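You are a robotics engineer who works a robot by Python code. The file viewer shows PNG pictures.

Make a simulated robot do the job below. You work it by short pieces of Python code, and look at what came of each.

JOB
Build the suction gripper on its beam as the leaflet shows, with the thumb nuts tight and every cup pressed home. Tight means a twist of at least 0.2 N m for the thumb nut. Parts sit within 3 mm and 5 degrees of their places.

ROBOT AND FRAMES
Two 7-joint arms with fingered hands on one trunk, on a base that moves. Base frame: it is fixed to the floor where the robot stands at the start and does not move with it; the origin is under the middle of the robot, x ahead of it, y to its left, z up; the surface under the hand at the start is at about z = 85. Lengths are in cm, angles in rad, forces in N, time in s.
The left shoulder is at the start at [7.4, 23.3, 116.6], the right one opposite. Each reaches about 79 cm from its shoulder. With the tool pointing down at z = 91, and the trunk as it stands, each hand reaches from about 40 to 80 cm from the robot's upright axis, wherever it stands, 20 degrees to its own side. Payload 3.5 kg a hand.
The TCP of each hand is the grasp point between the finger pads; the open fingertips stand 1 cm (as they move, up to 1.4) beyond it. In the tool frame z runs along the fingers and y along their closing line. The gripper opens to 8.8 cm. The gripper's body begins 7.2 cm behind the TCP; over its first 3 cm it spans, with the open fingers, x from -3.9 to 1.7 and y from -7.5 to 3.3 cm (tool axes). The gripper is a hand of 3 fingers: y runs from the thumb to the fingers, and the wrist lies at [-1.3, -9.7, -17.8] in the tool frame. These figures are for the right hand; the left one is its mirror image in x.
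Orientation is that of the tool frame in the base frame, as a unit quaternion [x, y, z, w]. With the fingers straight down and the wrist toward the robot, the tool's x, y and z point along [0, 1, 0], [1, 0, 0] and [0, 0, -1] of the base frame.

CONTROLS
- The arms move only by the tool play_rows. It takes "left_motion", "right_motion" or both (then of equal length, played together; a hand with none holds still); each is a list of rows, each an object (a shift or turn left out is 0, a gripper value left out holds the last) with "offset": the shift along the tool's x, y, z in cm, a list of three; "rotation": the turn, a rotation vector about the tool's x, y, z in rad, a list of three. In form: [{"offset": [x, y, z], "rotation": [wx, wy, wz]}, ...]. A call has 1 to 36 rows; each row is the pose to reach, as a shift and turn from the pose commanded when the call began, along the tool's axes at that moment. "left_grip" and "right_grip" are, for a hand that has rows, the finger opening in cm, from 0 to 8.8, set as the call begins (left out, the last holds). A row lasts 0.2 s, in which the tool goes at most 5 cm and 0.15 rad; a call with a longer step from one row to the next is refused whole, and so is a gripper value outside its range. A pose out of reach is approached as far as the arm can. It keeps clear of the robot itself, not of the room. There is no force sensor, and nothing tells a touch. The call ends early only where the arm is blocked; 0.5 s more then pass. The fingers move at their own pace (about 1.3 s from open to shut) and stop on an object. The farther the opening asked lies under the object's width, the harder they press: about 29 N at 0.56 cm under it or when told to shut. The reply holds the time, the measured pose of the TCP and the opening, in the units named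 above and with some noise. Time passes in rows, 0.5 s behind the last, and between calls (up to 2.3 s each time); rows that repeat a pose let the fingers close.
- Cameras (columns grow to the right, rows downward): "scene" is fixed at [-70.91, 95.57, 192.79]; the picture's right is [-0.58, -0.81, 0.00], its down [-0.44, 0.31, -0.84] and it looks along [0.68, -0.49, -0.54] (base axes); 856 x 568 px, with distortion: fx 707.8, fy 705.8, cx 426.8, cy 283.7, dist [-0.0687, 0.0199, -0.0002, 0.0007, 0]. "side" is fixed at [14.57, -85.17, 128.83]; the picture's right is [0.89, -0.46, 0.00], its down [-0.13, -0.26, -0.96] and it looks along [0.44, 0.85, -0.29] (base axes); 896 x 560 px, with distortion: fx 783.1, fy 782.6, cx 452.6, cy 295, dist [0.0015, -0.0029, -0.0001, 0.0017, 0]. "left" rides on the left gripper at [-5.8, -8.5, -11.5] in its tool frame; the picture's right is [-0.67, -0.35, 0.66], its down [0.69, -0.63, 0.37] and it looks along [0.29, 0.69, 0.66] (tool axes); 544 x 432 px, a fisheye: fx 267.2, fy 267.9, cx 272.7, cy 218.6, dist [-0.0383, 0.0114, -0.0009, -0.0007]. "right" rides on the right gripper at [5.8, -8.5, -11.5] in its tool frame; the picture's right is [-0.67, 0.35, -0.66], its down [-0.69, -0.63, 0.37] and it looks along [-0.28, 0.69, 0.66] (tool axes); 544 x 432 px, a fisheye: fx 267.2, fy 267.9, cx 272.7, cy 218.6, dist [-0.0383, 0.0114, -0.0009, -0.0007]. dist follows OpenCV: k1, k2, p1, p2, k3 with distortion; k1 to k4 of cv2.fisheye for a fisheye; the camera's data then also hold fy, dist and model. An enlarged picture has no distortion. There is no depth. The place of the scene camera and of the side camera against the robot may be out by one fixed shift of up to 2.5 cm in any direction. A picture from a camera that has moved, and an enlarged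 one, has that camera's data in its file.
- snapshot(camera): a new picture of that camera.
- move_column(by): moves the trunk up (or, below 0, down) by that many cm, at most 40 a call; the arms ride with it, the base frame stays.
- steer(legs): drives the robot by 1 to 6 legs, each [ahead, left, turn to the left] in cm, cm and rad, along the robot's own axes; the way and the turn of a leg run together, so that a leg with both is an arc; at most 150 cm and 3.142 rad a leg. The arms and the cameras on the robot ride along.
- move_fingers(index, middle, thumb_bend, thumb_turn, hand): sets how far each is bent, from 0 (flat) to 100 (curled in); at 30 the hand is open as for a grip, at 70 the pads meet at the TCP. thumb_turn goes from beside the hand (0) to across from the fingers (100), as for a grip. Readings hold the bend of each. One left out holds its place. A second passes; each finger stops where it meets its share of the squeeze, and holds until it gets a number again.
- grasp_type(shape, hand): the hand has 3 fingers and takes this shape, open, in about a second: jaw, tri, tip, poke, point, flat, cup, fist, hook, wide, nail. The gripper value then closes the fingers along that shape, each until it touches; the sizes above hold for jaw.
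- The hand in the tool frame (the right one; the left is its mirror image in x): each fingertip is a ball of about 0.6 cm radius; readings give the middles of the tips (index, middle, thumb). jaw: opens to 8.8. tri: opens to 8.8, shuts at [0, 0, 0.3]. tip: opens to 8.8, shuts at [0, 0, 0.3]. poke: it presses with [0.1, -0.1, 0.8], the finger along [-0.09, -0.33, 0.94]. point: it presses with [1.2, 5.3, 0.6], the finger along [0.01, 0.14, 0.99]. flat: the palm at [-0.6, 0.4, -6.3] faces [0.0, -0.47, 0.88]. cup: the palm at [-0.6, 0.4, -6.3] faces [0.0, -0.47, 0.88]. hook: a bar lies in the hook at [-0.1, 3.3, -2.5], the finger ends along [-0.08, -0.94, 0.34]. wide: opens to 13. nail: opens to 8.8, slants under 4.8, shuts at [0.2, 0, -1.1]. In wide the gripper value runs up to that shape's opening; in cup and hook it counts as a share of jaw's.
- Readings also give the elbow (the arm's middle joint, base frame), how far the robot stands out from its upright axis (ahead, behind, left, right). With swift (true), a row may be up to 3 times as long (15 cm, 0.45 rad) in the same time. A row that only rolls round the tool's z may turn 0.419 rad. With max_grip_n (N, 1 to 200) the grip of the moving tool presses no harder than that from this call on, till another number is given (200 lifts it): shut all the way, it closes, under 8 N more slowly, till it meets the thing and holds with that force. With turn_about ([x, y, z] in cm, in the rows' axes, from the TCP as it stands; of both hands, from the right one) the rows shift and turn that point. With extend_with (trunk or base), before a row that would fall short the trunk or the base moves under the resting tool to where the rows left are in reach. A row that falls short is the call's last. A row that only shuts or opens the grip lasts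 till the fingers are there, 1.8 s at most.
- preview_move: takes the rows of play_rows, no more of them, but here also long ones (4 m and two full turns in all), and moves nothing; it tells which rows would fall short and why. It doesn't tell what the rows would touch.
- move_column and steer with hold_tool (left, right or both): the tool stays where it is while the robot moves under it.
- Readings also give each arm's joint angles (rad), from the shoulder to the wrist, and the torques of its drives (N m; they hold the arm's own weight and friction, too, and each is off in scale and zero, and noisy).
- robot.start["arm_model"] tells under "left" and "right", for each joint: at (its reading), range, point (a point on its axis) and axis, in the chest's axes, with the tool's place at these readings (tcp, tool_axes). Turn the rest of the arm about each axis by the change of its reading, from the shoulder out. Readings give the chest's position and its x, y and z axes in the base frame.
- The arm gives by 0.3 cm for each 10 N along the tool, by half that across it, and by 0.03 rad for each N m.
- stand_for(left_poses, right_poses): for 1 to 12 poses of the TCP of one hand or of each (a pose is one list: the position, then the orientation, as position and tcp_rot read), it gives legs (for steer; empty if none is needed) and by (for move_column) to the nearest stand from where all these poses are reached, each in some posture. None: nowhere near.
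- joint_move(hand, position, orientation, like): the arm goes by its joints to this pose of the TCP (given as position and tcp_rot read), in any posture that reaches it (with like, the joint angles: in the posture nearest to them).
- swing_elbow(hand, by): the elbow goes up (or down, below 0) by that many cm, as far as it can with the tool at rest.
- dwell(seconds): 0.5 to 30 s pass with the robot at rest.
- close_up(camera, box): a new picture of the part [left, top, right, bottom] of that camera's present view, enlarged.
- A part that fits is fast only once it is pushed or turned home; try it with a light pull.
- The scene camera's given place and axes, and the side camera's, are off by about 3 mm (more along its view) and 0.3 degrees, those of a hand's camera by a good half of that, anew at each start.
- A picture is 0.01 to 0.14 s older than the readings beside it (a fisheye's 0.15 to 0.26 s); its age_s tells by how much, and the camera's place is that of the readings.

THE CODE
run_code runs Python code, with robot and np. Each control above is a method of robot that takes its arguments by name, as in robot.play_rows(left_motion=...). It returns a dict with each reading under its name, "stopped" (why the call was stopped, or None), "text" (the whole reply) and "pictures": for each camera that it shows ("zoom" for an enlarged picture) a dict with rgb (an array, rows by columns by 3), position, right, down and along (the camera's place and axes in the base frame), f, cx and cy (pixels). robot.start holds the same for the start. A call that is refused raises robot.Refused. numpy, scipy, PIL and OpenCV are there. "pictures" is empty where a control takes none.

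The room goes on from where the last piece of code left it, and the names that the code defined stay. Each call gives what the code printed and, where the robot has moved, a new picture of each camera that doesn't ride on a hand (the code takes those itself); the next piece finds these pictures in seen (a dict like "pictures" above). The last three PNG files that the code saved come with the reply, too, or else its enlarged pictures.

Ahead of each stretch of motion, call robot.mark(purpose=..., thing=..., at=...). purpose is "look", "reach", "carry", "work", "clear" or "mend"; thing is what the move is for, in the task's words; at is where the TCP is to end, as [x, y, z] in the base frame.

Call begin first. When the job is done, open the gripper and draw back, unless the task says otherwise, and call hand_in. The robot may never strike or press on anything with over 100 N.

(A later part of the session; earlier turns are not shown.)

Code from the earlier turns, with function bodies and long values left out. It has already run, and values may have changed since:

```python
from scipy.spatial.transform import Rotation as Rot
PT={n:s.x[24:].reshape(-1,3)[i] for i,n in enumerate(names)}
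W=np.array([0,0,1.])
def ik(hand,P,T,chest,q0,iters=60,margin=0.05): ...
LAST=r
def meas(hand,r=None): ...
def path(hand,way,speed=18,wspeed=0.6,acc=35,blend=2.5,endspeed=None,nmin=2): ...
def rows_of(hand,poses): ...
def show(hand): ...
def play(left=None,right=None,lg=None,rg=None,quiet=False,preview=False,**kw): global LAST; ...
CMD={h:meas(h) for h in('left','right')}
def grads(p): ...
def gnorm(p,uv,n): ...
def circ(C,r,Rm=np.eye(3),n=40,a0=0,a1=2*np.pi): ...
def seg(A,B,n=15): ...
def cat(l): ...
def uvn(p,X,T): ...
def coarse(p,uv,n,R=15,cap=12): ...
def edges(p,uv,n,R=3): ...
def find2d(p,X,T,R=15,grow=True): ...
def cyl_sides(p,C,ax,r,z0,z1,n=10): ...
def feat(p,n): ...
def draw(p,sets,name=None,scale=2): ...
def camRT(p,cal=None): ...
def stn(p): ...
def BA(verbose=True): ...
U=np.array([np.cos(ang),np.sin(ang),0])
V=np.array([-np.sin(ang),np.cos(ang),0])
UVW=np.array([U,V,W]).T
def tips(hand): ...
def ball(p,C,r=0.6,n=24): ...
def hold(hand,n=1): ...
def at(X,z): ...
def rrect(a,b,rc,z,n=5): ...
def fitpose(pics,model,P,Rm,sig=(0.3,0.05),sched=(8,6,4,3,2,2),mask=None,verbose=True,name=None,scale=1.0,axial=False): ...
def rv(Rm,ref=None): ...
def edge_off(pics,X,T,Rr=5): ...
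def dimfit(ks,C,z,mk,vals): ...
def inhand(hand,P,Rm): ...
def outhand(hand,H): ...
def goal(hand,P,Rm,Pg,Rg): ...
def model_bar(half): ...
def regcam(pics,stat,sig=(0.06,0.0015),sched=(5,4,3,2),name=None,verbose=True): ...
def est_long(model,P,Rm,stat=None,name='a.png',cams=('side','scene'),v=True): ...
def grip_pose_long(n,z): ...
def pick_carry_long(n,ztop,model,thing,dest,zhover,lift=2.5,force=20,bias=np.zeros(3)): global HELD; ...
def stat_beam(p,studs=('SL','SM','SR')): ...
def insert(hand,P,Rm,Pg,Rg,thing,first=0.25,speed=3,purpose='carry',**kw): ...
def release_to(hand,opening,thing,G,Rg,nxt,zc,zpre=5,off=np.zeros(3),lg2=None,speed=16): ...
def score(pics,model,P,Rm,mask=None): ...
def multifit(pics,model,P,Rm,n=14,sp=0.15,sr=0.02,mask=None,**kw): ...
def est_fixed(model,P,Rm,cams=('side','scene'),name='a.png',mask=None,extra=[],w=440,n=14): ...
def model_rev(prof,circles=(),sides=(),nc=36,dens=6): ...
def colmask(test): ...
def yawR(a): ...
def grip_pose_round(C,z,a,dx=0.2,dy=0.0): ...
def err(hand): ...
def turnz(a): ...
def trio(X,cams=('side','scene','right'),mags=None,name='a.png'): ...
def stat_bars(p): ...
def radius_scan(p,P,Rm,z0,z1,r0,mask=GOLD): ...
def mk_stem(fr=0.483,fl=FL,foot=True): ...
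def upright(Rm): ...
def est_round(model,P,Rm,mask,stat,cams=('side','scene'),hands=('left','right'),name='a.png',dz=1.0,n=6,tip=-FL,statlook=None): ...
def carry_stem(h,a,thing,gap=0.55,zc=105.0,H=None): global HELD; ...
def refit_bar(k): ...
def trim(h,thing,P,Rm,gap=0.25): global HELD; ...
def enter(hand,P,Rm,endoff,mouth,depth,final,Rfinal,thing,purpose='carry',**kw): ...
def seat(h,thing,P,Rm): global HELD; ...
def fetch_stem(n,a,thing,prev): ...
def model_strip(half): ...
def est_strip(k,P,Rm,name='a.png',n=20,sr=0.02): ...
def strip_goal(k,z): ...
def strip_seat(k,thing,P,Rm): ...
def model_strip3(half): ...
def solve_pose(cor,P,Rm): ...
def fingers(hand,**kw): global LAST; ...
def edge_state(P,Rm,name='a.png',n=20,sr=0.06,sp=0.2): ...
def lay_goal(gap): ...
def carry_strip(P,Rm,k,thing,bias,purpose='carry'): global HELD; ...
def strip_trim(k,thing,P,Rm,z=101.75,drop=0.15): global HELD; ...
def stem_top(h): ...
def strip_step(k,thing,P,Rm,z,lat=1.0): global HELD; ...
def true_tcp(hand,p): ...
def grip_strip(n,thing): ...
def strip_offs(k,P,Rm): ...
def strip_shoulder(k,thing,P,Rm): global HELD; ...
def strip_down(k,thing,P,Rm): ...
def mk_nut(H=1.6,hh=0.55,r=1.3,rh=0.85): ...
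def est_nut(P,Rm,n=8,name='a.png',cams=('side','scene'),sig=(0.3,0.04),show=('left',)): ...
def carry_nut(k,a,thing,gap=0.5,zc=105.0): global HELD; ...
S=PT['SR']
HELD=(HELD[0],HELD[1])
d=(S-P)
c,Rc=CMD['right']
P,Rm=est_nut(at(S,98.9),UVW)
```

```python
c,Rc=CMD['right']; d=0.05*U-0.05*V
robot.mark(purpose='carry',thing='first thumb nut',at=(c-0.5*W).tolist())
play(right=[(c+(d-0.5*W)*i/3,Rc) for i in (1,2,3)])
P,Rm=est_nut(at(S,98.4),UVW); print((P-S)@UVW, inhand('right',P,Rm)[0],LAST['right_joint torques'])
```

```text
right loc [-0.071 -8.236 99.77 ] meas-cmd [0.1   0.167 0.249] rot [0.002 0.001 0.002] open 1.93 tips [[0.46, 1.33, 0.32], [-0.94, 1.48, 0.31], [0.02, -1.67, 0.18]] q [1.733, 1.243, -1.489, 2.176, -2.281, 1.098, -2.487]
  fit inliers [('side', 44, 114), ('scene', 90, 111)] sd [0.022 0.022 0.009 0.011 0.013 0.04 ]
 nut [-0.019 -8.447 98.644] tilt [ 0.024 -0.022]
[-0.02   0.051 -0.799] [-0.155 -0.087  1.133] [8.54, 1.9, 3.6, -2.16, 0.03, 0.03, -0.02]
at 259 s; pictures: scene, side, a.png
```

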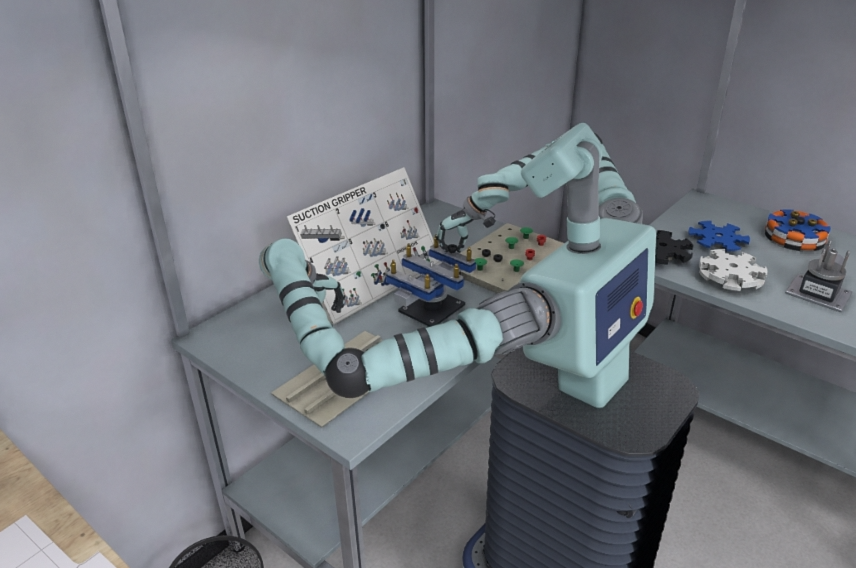

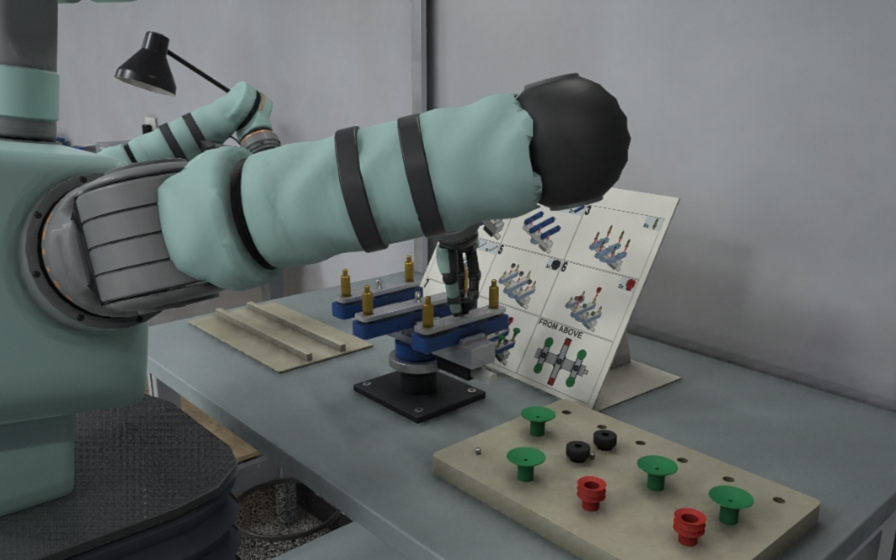

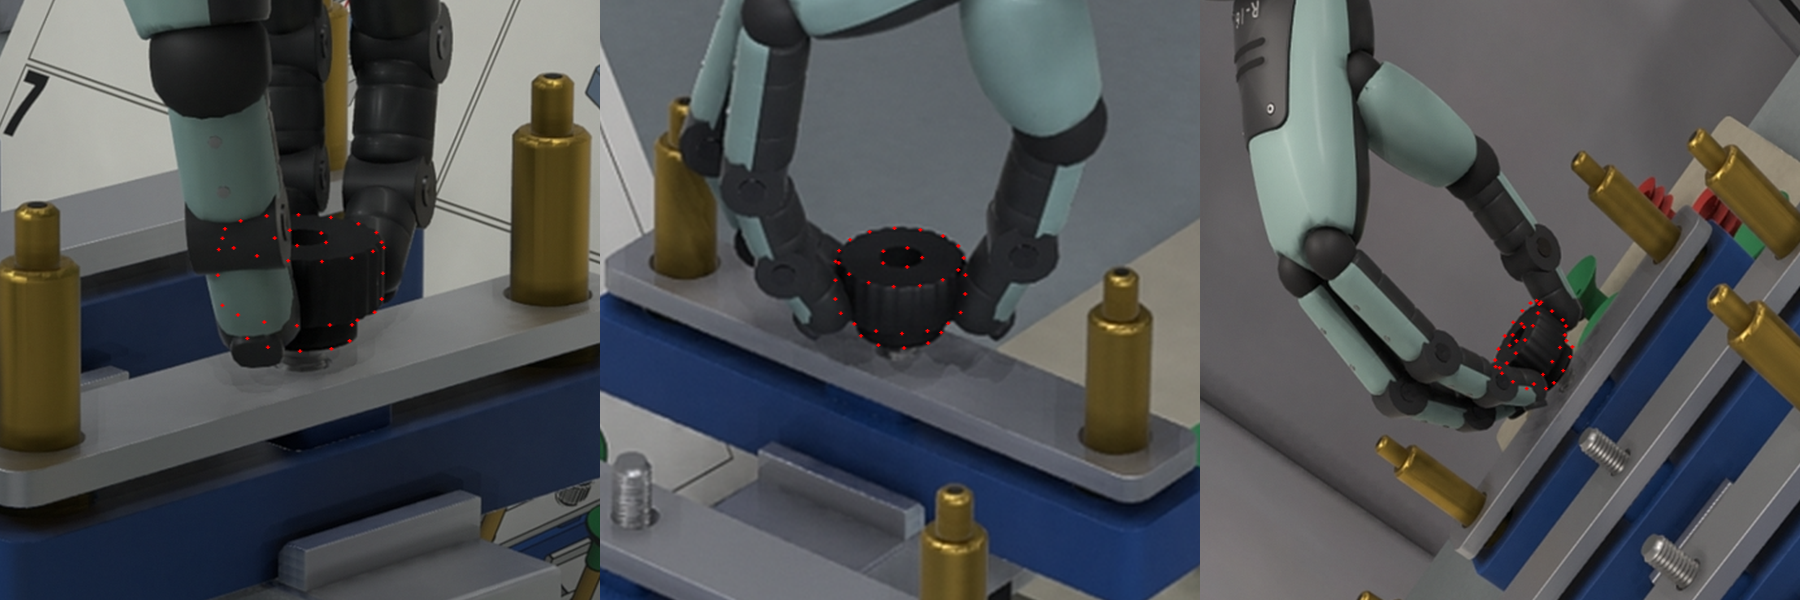

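```python
def yaw_of(Rt):
    y=Rt[:,1]@UVW; return np.arctan2(y[1],y[0])
def nut_pose(k,z,a,b=None):
    G,Rg=grip_pose_round(PT['S'+k],z,a,dx=0.1,dy=0.0)
    return G-(np.array([0.03,0.03,0]) if b is None else b),Rg
def first_stroke(k,a1,z,thing,nblend=6):
    c,Rc=CMD['right']; a0=yaw_of(Rc); n=int(np.ceil((a0-a1)/0.143))+1
    w=np.r_[0.5,np.ones(n-2),0.6]; A=a0+(a1-a0)*np.cumsum(w)/w.sum()
    G0,R0=nut_pose(k,z,a0); dP=c-G0; dR=Rot.from_matrix(R0.T@Rc).as_rotvec(); rows=[]
    for i,a in enumerate(A):
        f=max(0,1-(i+1)/nblend); G,Rg=nut_pose(k,z-(a0-a)*0.02,a); rows.append((G+f*dP,Rg@Rot.from_rotvec(f*dR).as_matrix()))
    r=play(right=rows,preview=True); assert 'every row' in r['text']
    robot.mark(purpose='work',thing=thing,at=rows[-1][0].tolist())
    return play(right=rows)
r=first_stroke('R',-2.2,99.68,'first thumb nut')
print(r['text'])
P,Rm=est_nut(at(S,98.6),UVW); print((P-S)@UVW, inhand('right',P,Rm)[0])
```

```text
21 rows: every row is in reach
right fingertips at the last pose, as now bent (base frame): [[58.8, -4.4, 99.4], [57.5, -4.0, 99.4], [59.4, -1.3, 99.5]]
right loc [ 0.101 -8.561 99.81 ] meas-cmd [0.057 0.018 0.185] rot [-0.004  0.002 -0.001] open 1.93 tips [[0.52, 1.46, 0.28], [-0.94, 1.48, 0.31], [0.02, -1.67, 0.18]] q [1.934, 0.628, -1.703, 1.379, -2.133, 2.524, -0.885]
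clock: 264.0
left_position: [47.2, 40.24, 103.06]
left_tcp_rot: [0.992, 0.125, 0.002, 0.002]
left_opening: 3.61
left_shape: jaw
left_bend: [54.0, 54.0, 54.0, 100.0]
left_fingertips: [[-0.51, 2.45, 0.31], [0.89, 2.38, 0.35], [-0.03, -2.41, 0.18]]
left_joint angles: [0.897, 1.199, -0.295, 1.553, 2.646, -2.087, -0.325]
left_joint torques: [11.37, 8.96, 5.76, -0.18, 0.44, 0.27, 0.15]
left_elbow: [18.97, 50.16, 109.69]
right_position: [58.8, -2.87, 99.81]
right_tcp_rot: [0.983, -0.185, 0.0, 0.002]
right_opening: 1.93
right_shape: jaw
right_bend: [62.0, 62.0, 60.0, 100.0]
right_fingertips: [[0.52, 1.46, 0.28], [-0.94, 1.48, 0.31], [0.02, -1.67, 0.18]]
right_joint angles: [1.934, 0.628, -1.703, 1.379, -2.133, 2.524, -0.885]
right_joint torques: [14.05, 2.61, 4.72, -2.44, 0.57, 0.46, -0.07]
right_elbow: [51.12, -19.82, 124.45]
right joints allow a turn about the tool's z of: [3.491, -2.967]
trunk travel left (down, up): [-22.5, 23.0]
robot x, y, heading: [9.07, -3.01, 0.257]
stands out: [60.9, 26.1, 56.0, 34.2]
chest position: [10.46, -2.48, 114.86]
chest axes: [[0.9573, 0.2517, -0.1419], [-0.2544, 0.9671, -0.0007], [0.1371, 0.0368, 0.9899]]
  fit inliers [('side', 25, 114), ('scene', 90, 109)] sd [0.025 0.027 0.013 0.015 0.016 0.04 ]
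 nut [-0.014 -8.496 98.571] tilt [ 0.03  -0.013]
[-0.015  0.002 -0.871] [-0.132  0.011  1.239]
at 264 s; pictures: scene, side, a.png
```

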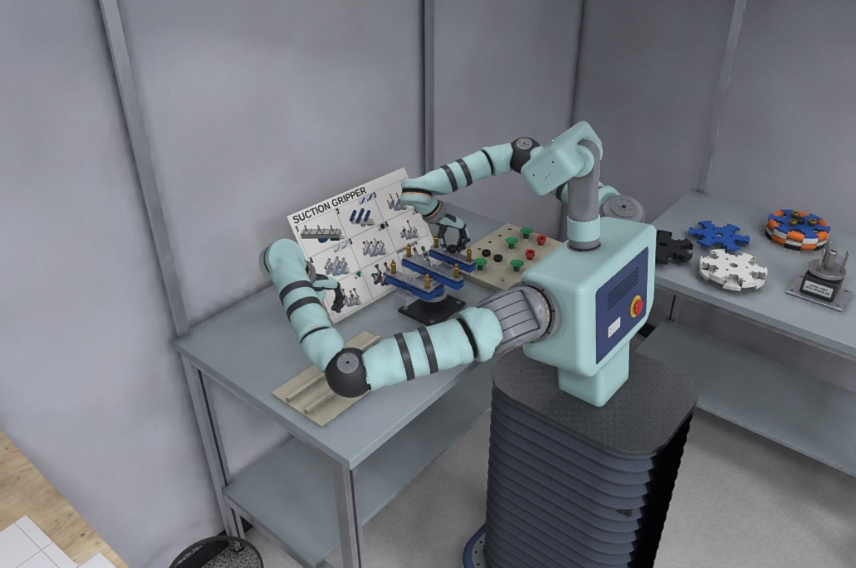

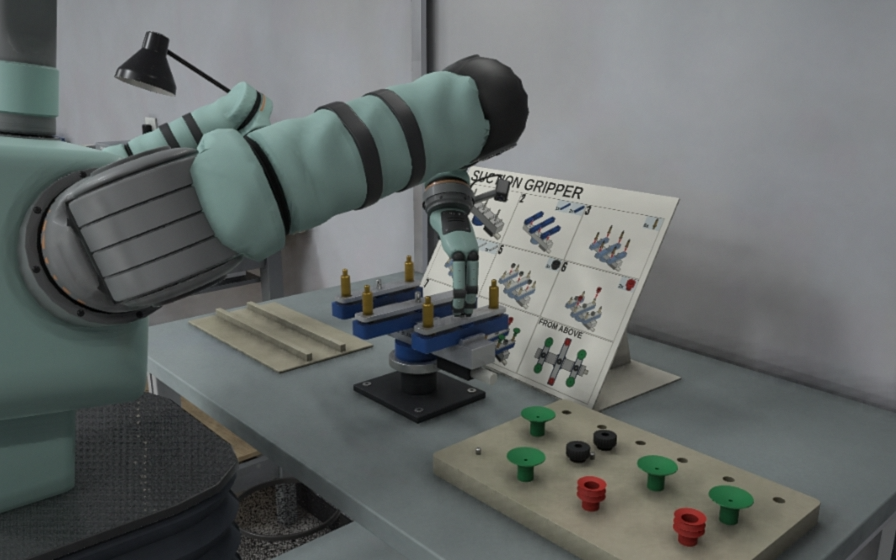

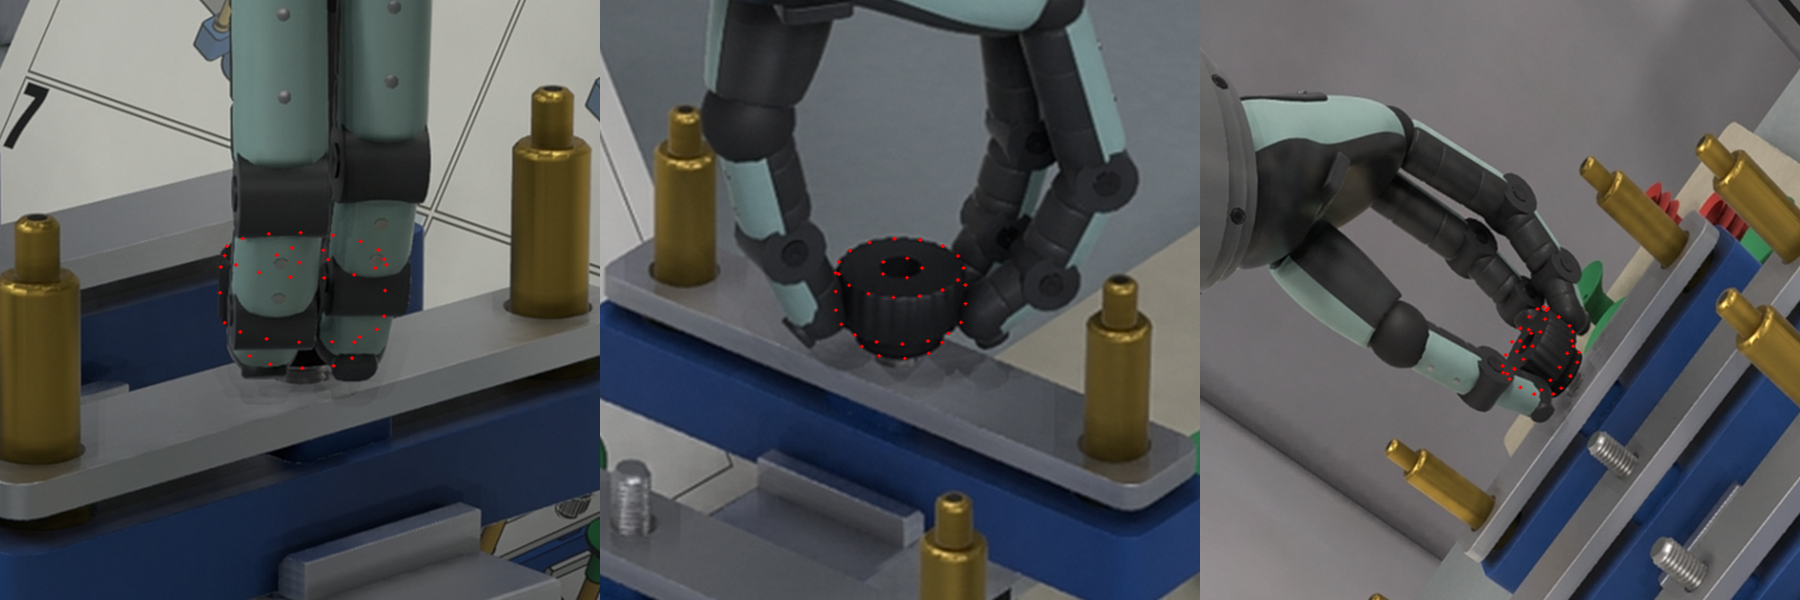

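```python
rows=[nut_pose('R',99.6,-2.2-0.1*i) for i in range(1,31)]
r=play(right=rows,preview=True)
chest=(np.array(LAST['chest position']),np.array(LAST['chest axes']).T)
q=np.array(LAST['right_joint angles'])
for Pq,Rq in rows[::2]:
    q,ok=ik('right',Pq,Rq,chest,q); print(round(yaw_of(Rq),2),q,ok)
```

```text
30 rows: every row is in reach
right fingertips at the last pose, as now bent (base frame): [[58.5, -1.3, 99.4], [59.9, -1.6, 99.4], [58.3, -4.5, 99.5]]
-2.3 [ 1.909  0.617 -1.69   1.322 -2.121  2.543 -0.84 ] True
-2.5 [ 1.867  0.623 -1.642  1.262 -2.096  2.586 -0.715] True
-2.7 [ 1.814  0.638 -1.568  1.219 -2.076  2.611 -0.56 ] True
-2.9 [ 1.747  0.66  -1.466  1.196 -2.062  2.614 -0.373] True
-3.1 [ 1.667  0.684 -1.336  1.195 -2.053  2.594 -0.154] True
2.98 [ 1.577  0.705 -1.186  1.215 -2.05   2.55   0.091] True
2.78 [ 1.48   0.721 -1.028  1.254 -2.052  2.489  0.349] True
2.58 [ 1.384  0.729 -0.873  1.31  -2.063  2.416  0.61 ] True
2.38 [ 1.29   0.73  -0.73   1.38  -2.086  2.338  0.867] True
2.18 [ 1.202  0.724 -0.602  1.46  -2.122  2.261  1.115] True
1.98 [ 1.122  0.714 -0.493  1.547 -2.175  2.19   1.355] True
1.78 [ 1.051  0.7   -0.405  1.637 -2.244  2.129  1.584] True
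1.58 [ 0.99   0.684 -0.337  1.729 -2.331  2.08   1.806] True
1.38 [ 0.94   0.668 -0.29   1.819 -2.434  2.047  2.02 ] True
1.18 [ 0.903  0.656 -0.266  1.904 -2.553  2.032  2.228] True
at 264 s; pictures: scene, side
```

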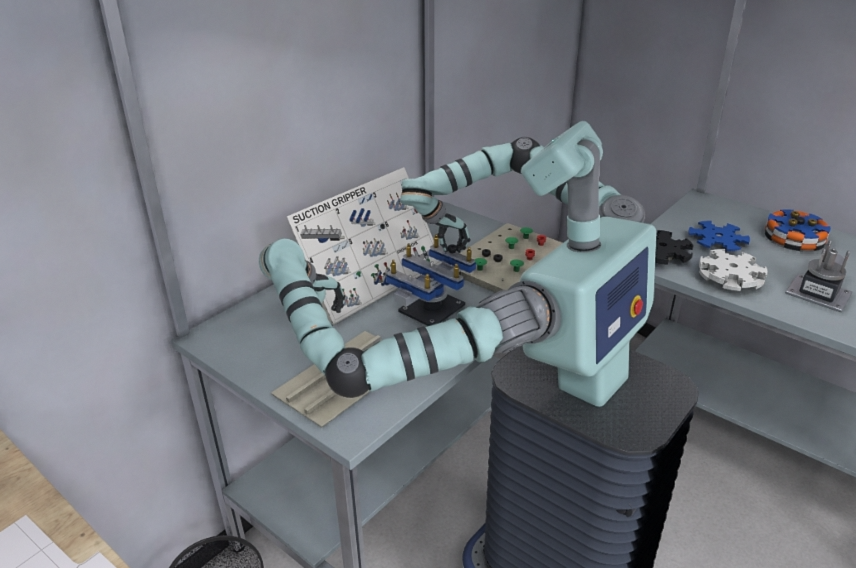

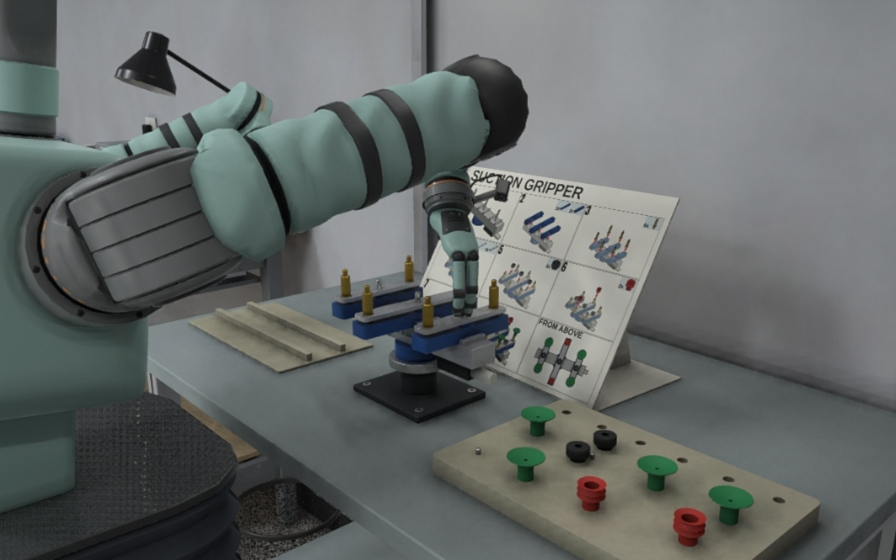

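```python
YAW={'right':-2.2}
def ramp(total,vmax,acc):
    n=2
    while True:
        w=np.minimum(np.minimum((np.arange(n)+0.7)*acc,(n-np.arange(n)-0.3)*acc),vmax)
        if w.sum()>=abs(total): return np.cumsum(w)/w.sum()*total
        n+=1
def roll(hand,th,dz=0.0,vmax=0.28,acc=0.1,piv=(-0.1,0,0),pre=0,grip=None,quiet=False,preview=False,**kw):
    """th>0: clockwise seen from above; dz>0: down"""
    global LAST
    T=np.r_[np.zeros(pre),ramp(th,vmax,acc)]
    rows=[dict(offset=[0,0,float(dz*t/th)],rotation=[0,0,float(t)]) for t in T]
    a={hand+'_motion':rows}
    if preview: r=robot.preview_move(**a); print(len(rows),r['text']); return r
    if grip is not None: a[hand+'_grip']=grip
    r=robot.play_rows(**a,turn_about=[float(x) for x in piv],**kw); LAST=r
    P0,R0=CMD[hand]; R1=R0@turnz(th); pv=np.array(piv,float)
    CMD[hand]=(P0+R0@(pv+[0,0,dz])-R1@pv,R1); YAW[hand]-=th
    if r['stopped'] or 'short' in r['text']: print('!!',r['text']); CMD[hand]=meas(hand)
    if not quiet: show(hand); print('   torques',r[hand+'_joint torques'])
    return r
robot.mark(purpose='work',thing='first thumb nut',at=CMD['right'][0].tolist())
try:
    r=roll('right',2.8,dz=0.04,vmax=0.25)
except robot.Refused as e:
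    print('refused',e)
P,Rm=est_nut(at(S,98.5),UVW); print((P-S)@UVW, inhand('right',P,Rm)[0])
```

```text
right loc [ 0.045 -8.381 99.72 ] meas-cmd [0.177 0.111 0.135] rot [ 0.005  0.005 -0.003] open 1.98 tips [[0.54, 1.43, 0.28], [-0.94, 1.48, 0.31], [0.03, -1.82, 0.27]] q [0.976, 0.812, -0.415, 1.876, -2.258, 1.812, 2.285]
   torques [11.19, 5.17, 4.71, -0.52, -0.59, -0.63, -0.05]
  fit inliers [('side', 33, 115), ('scene', 72, 109)] sd [0.027 0.026 0.012 0.013 0.013 0.04 ]
 nut [-0.029 -8.48  98.529] tilt [ 0.031 -0.01 ]
[-0.029  0.018 -0.913] [ 0.035 -0.121  1.191]
at 267 s; pictures: scene, side, a.png
```

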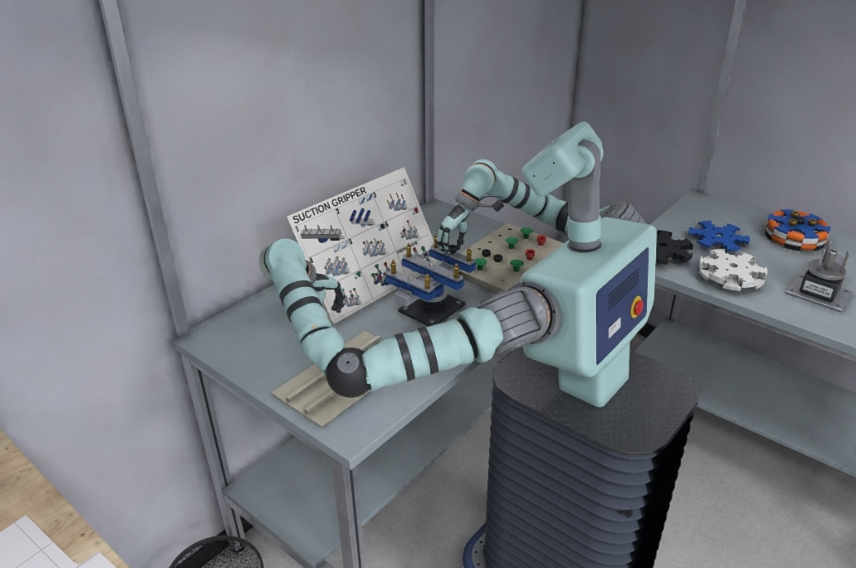

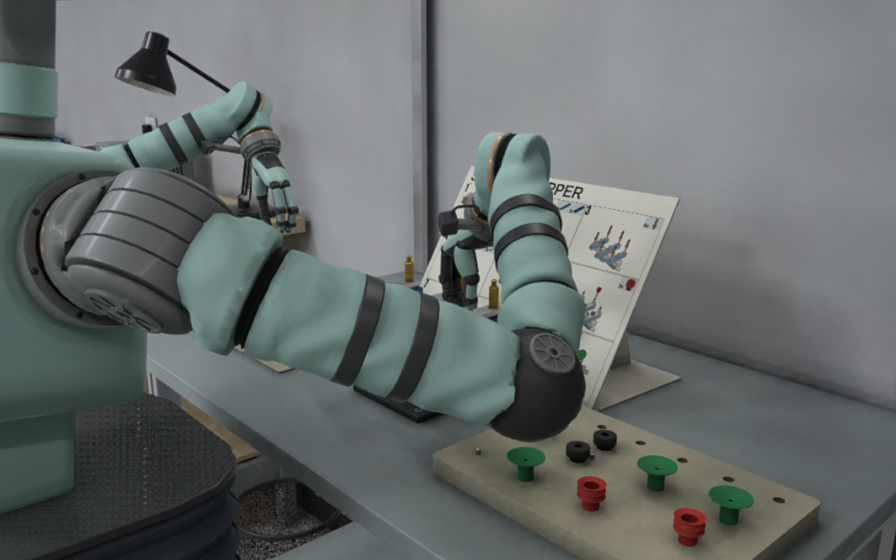

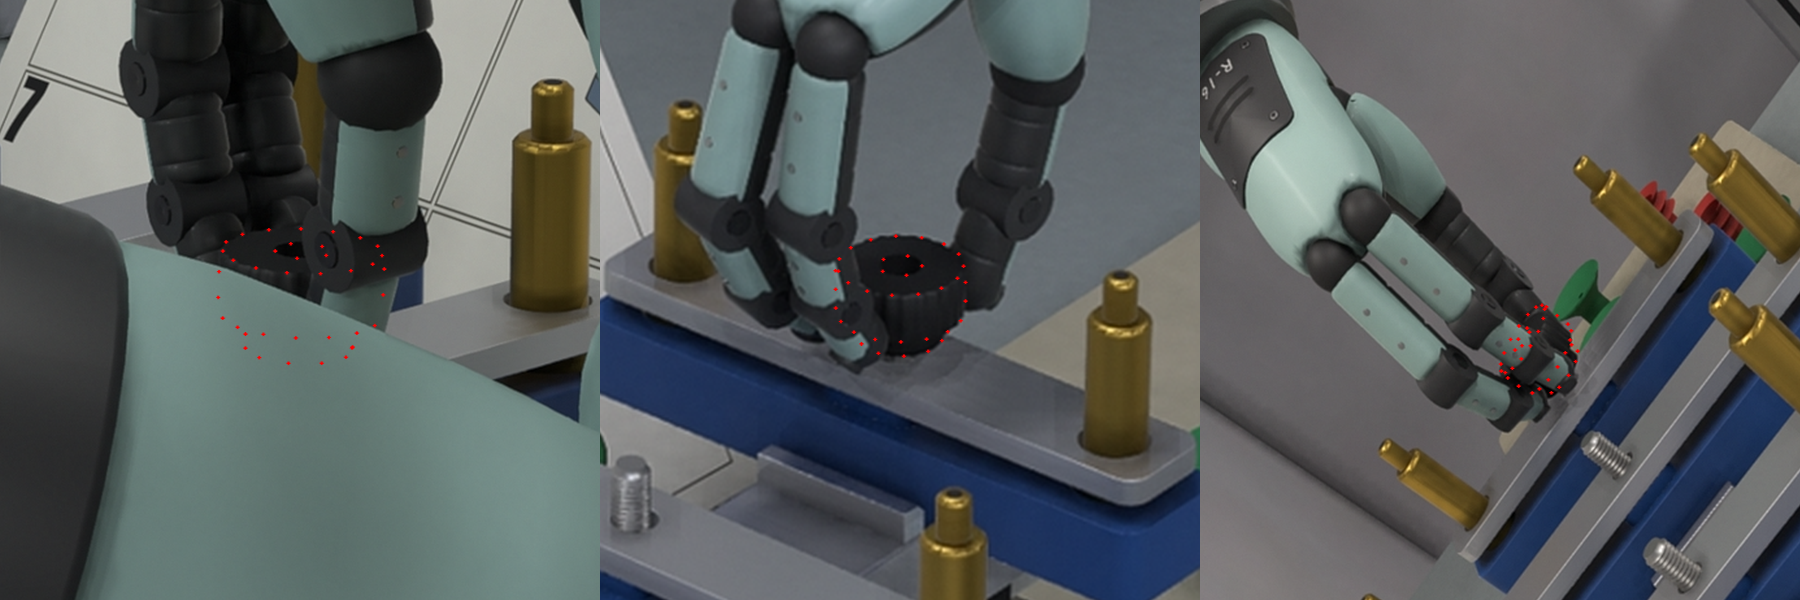

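```python
print(LAST['text'])
r=roll('right',-5.5,preview=True)
```

```text
clock: 267.2
left_position: [47.17, 40.22, 103.08]
left_tcp_rot: [0.992, 0.125, 0.002, 0.002]
left_opening: 3.61
left_shape: jaw
left_bend: [54.0, 54.0, 54.0, 100.0]
left_fingertips: [[-0.51, 2.45, 0.31], [0.89, 2.38, 0.35], [-0.03, -2.41, 0.18]]
left_joint angles: [0.902, 1.199, -0.298, 1.548, 2.648, -2.089, -0.325]
left_joint torques: [11.38, 8.3, 5.77, -0.55, 0.39, 0.37, 0.13]
left_elbow: [19.29, 50.24, 109.74]
right_position: [58.7, -2.71, 99.72]
right_tcp_rot: [0.016, 1.0, 0.002, -0.003]
right_opening: 1.98
right_shape: jaw
right_bend: [63.0, 63.0, 60.0, 100.0]
right_fingertips: [[0.54, 1.43, 0.28], [-0.94, 1.48, 0.31], [0.03, -1.82, 0.27]]
right_joint angles: [0.976, 0.812, -0.415, 1.876, -2.258, 1.812, 2.285]
right_joint torques: [11.19, 5.17, 4.71, -0.52, -0.59, -0.63, -0.05]
right_elbow: [47.45, -35.13, 103.94]
right joints allow a turn about the tool's z of: [0.698, -5.76]
trunk travel left (down, up): [-22.5, 23.0]
robot x, y, heading: [9.07, -3.01, 0.257]
stands out: [54.5, 26.1, 56.0, 48.3]
chest position: [10.56, -2.57, 114.78]
chest axes: [[0.9574, 0.2516, -0.1419], [-0.2542, 0.9671, -0.0008], [0.137, 0.0368, 0.9899]]
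22 every row is in reach
right fingertips at the last pose, as now bent (base frame): [[59.2, -1.5, 99.4], [60.3, -2.5, 99.4], [57.3, -4.1, 99.5]]
at 267 s; pictures: scene, side
```

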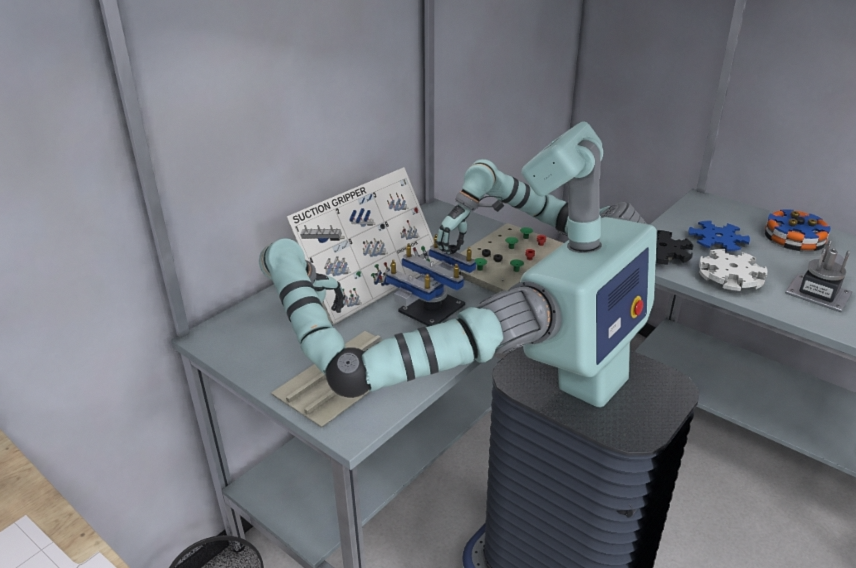

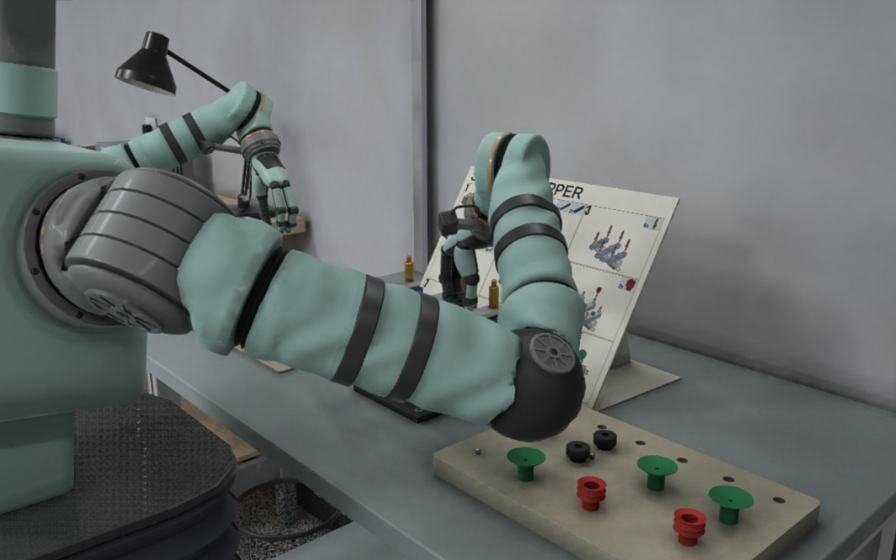

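```python
robot.mark(purpose='work',thing='first thumb nut',at=CMD['right'][0].tolist())
r=roll('right',-5.5,dz=-0.15,vmax=0.28,pre=1,grip=3.4)
print(r['clock'],r['right_elbow'],r['chest position'])
P,Rm=est_nut(at(S,98.5),UVW); print((P-S)@UVW, inhand('right',P,Rm)[0])
```

```text
right loc [-0.095 -8.561 99.84 ] meas-cmd [-0.011 -0.129  0.105] rot [0.007 0.005 0.   ] open 3.35 tips [[0.45, 2.34, 0.3], [-0.88, 2.3, 0.32], [-0.06, -2.3, 0.13]] q [1.918, 1.246, -1.717, 2.162, -2.183, 0.949, -2.354]
   torques [10.0, 2.09, 5.18, -2.27, -0.3, -0.26, 0.07]
273.8 [46.92, -37.44, 126.34] [10.56, -2.39, 114.64]
  fit inliers [('side', 50, 115), ('scene', 99, 109)] sd [0.021 0.022 0.01  0.012 0.014 0.04 ]
 nut [-0.014 -8.479 98.532] tilt [ 0.019 -0.006]
[-0.014  0.019 -0.911] [0.022 0.113 1.308]
at 274 s; pictures: scene, side, a.png
```

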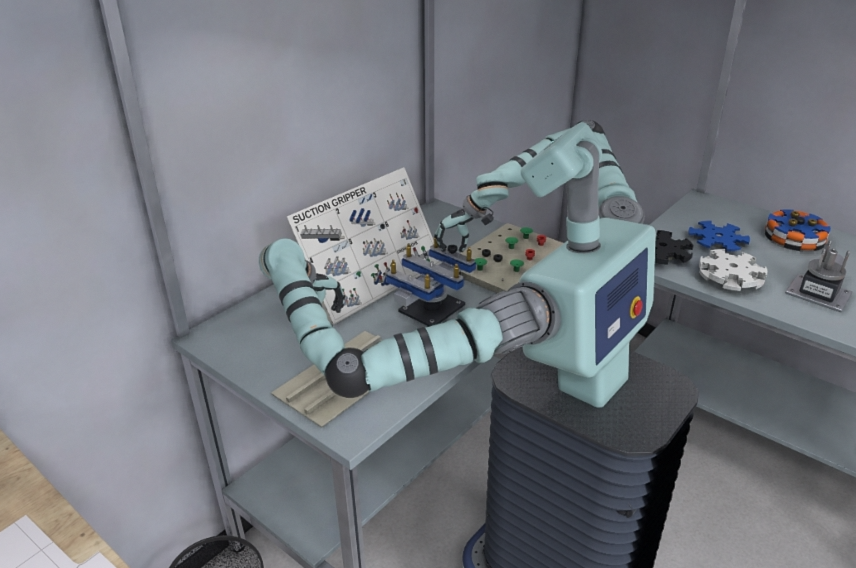

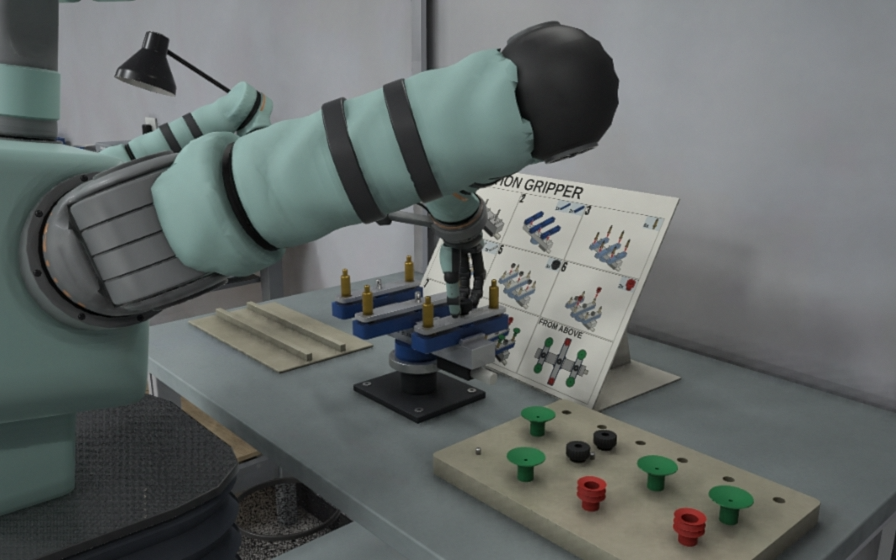

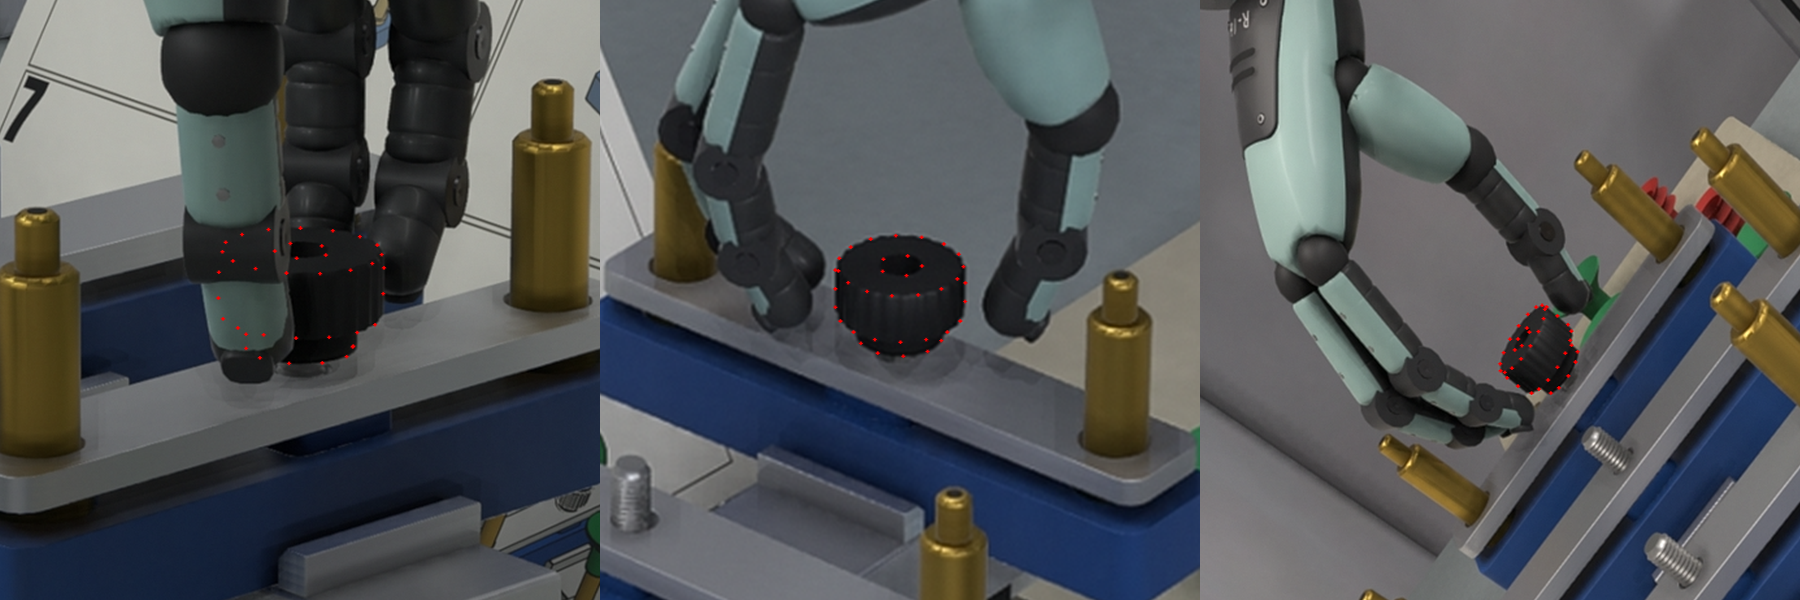

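```python
def cycle(k,thing,th=5.5,back=True,vmax=0.3,F=12,rg=1.8):
    robot.mark(purpose='work',thing=thing,at=CMD['right'][0].tolist())
    r=roll('right',th,dz=th*0.0199,vmax=vmax,pre=1,grip=rg,max_grip_n=F); assert not r['stopped']
    if back:
        r=roll('right',-th,vmax=vmax,pre=1,grip=3.4,quiet=True); assert not r['stopped']
        P,Rm=est_nut(at(PT['S'+k],CMD['right'][0][2]-1.2),UVW,n=4); print(r['clock'],r['right_elbow'],'gap to the strip',round(P[2]-98.155,3))
for i in range(2): cycle('R','first thumb nut')
```

```text
right loc [-0.019 -8.508 99.74 ] meas-cmd [ 0.113 -0.017  0.114] rot [ 0.004  0.005 -0.001] open 1.96 tips [[0.57, 1.49, 0.32], [-0.81, 1.54, 0.3], [0.1, -1.71, 0.14]] q [0.97, 0.803, -0.401, 1.878, -2.276, 1.836, 2.267]
   torques [11.28, 4.94, 4.32, -0.09, -0.17, -0.28, -0.05]
  fit inliers [('side', 47, 115), ('scene', 96, 109)] sd [0.022 0.023 0.009 0.012 0.013 0.04 ]
 nut [-0.01  -8.469 98.43 ] tilt [ 0.02  -0.013]
285.2 [46.85, -37.64, 126.61] gap to the strip 0.275
right loc [-0.224 -8.578 99.66 ] meas-cmd [-0.092 -0.087  0.144] rot [ 0.006 -0.002 -0.001] open 2.01 tips [[0.67, 1.48, 0.28], [-0.91, 1.55, 0.22], [0.06, -1.64, 0.21]] q [0.962, 0.798, -0.393, 1.883, -2.283, 1.836, 2.262]
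   torques [10.78, 5.48, 4.88, -0.06, -0.28, -0.41, -0.05]
  fit inliers [('side', 50, 115), ('scene', 97, 109)] sd [0.022 0.023 0.009 0.013 0.013 0.04 ]
 nut [-0.01  -8.457 98.325] tilt [ 0.015 -0.021]
296.3 [46.99, -37.75, 126.45] gap to the strip 0.17
at 296 s; pictures: scene, side, a.png
```

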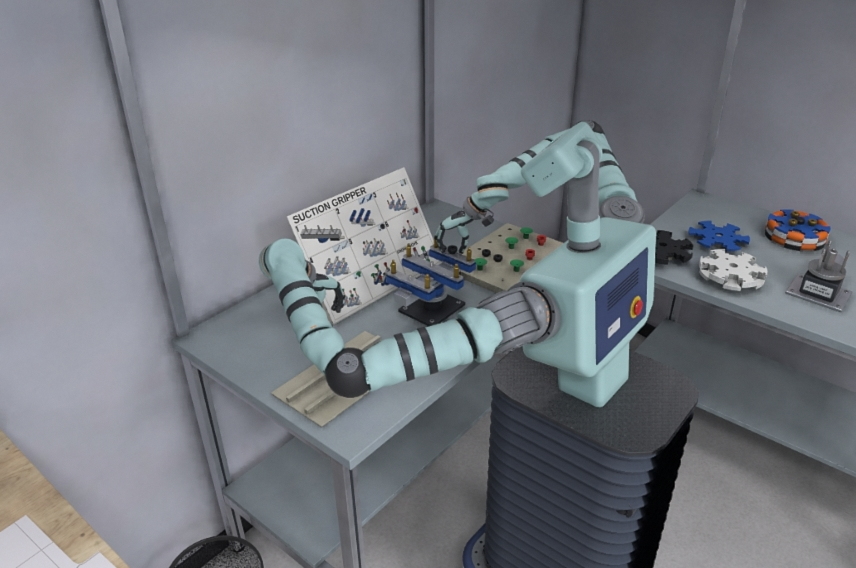

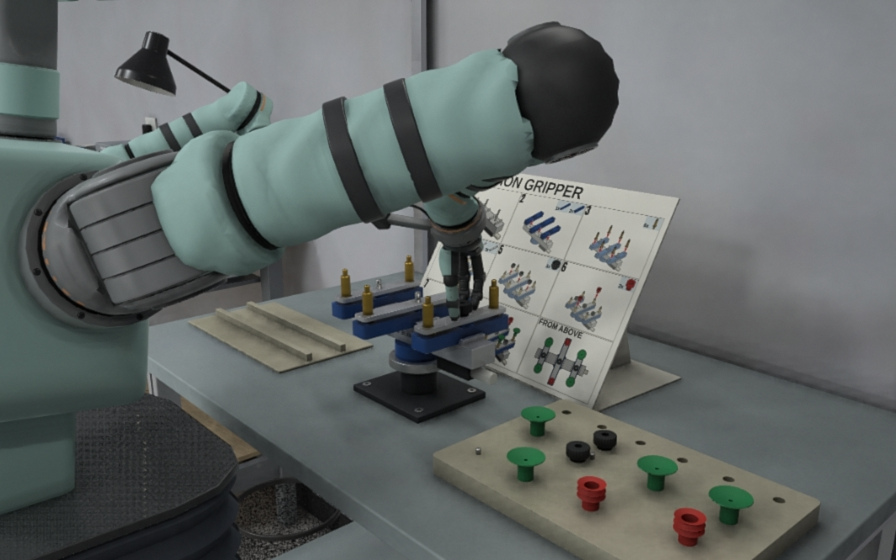

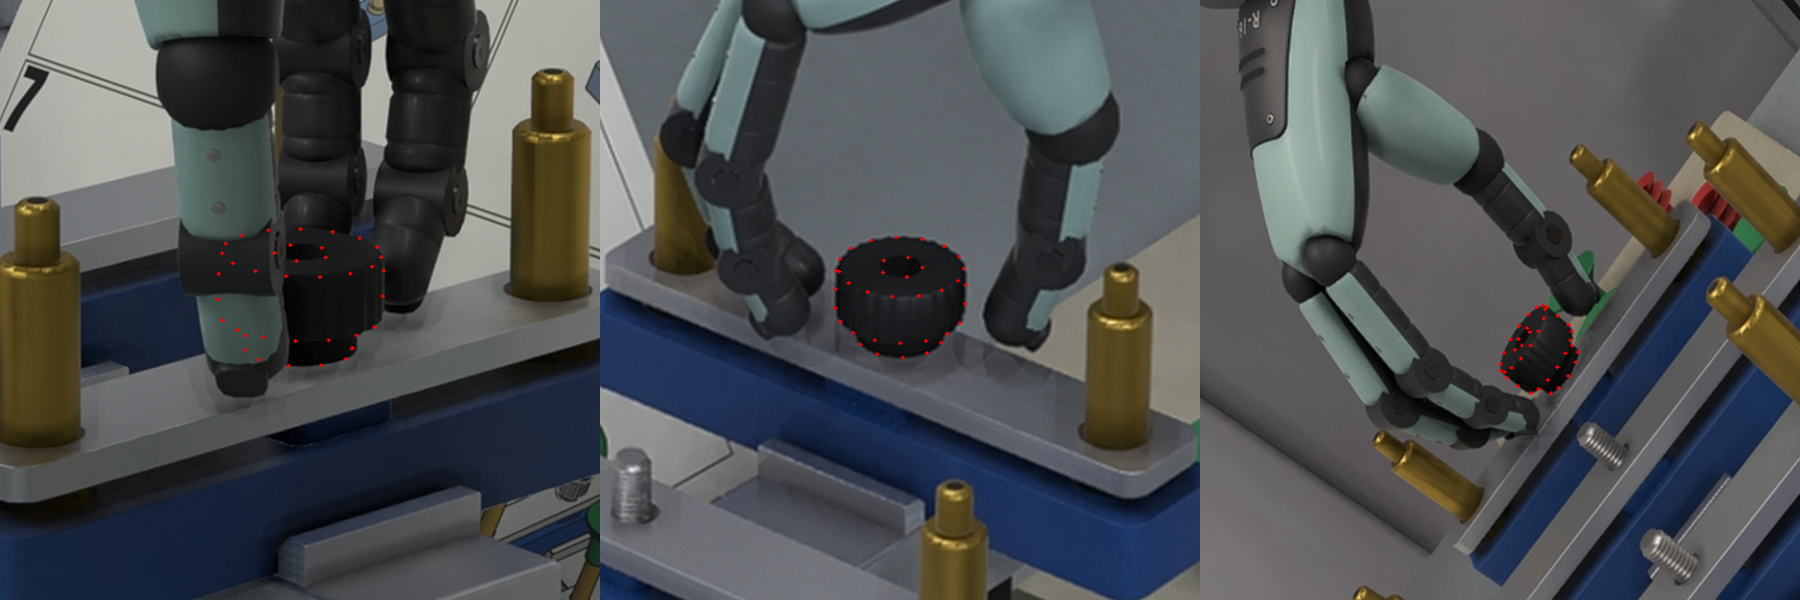

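```python
cycle('R','first thumb nut')
r=robot.snapshot(camera='side'); print([k for k in r if k!='pictures'])
print(robot.snapshot(camera='side').get('right_joint torques'),robot.snapshot(camera='side').get('right_joint torques'),robot.snapshot(camera='side').get('clock'))
```

```text
right loc [-0.094 -8.478 99.64 ] meas-cmd [0.038 0.013 0.233] rot [0.005 0.005 0.003] open 1.97 tips [[0.55, 1.48, 0.31], [-1.02, 1.54, 0.2], [0.12, -1.6, 0.29]] q [0.962, 0.792, -0.391, 1.88, -2.288, 1.847, 2.255]
   torques [11.74, 5.39, 4.72, -0.04, -0.24, -0.33, -0.05]
  fit inliers [('side', 44, 115), ('scene', 93, 109)] sd [0.022 0.022 0.009 0.011 0.014 0.04 ]
 nut [-0.014 -8.477 98.22 ] tilt [ 0.022 -0.005]
307.4 [46.93, -37.09, 126.56] gap to the strip 0.065
['stopped', 'text', 'taken']
None None None
at 307 s; pictures: scene, side, a.png
```

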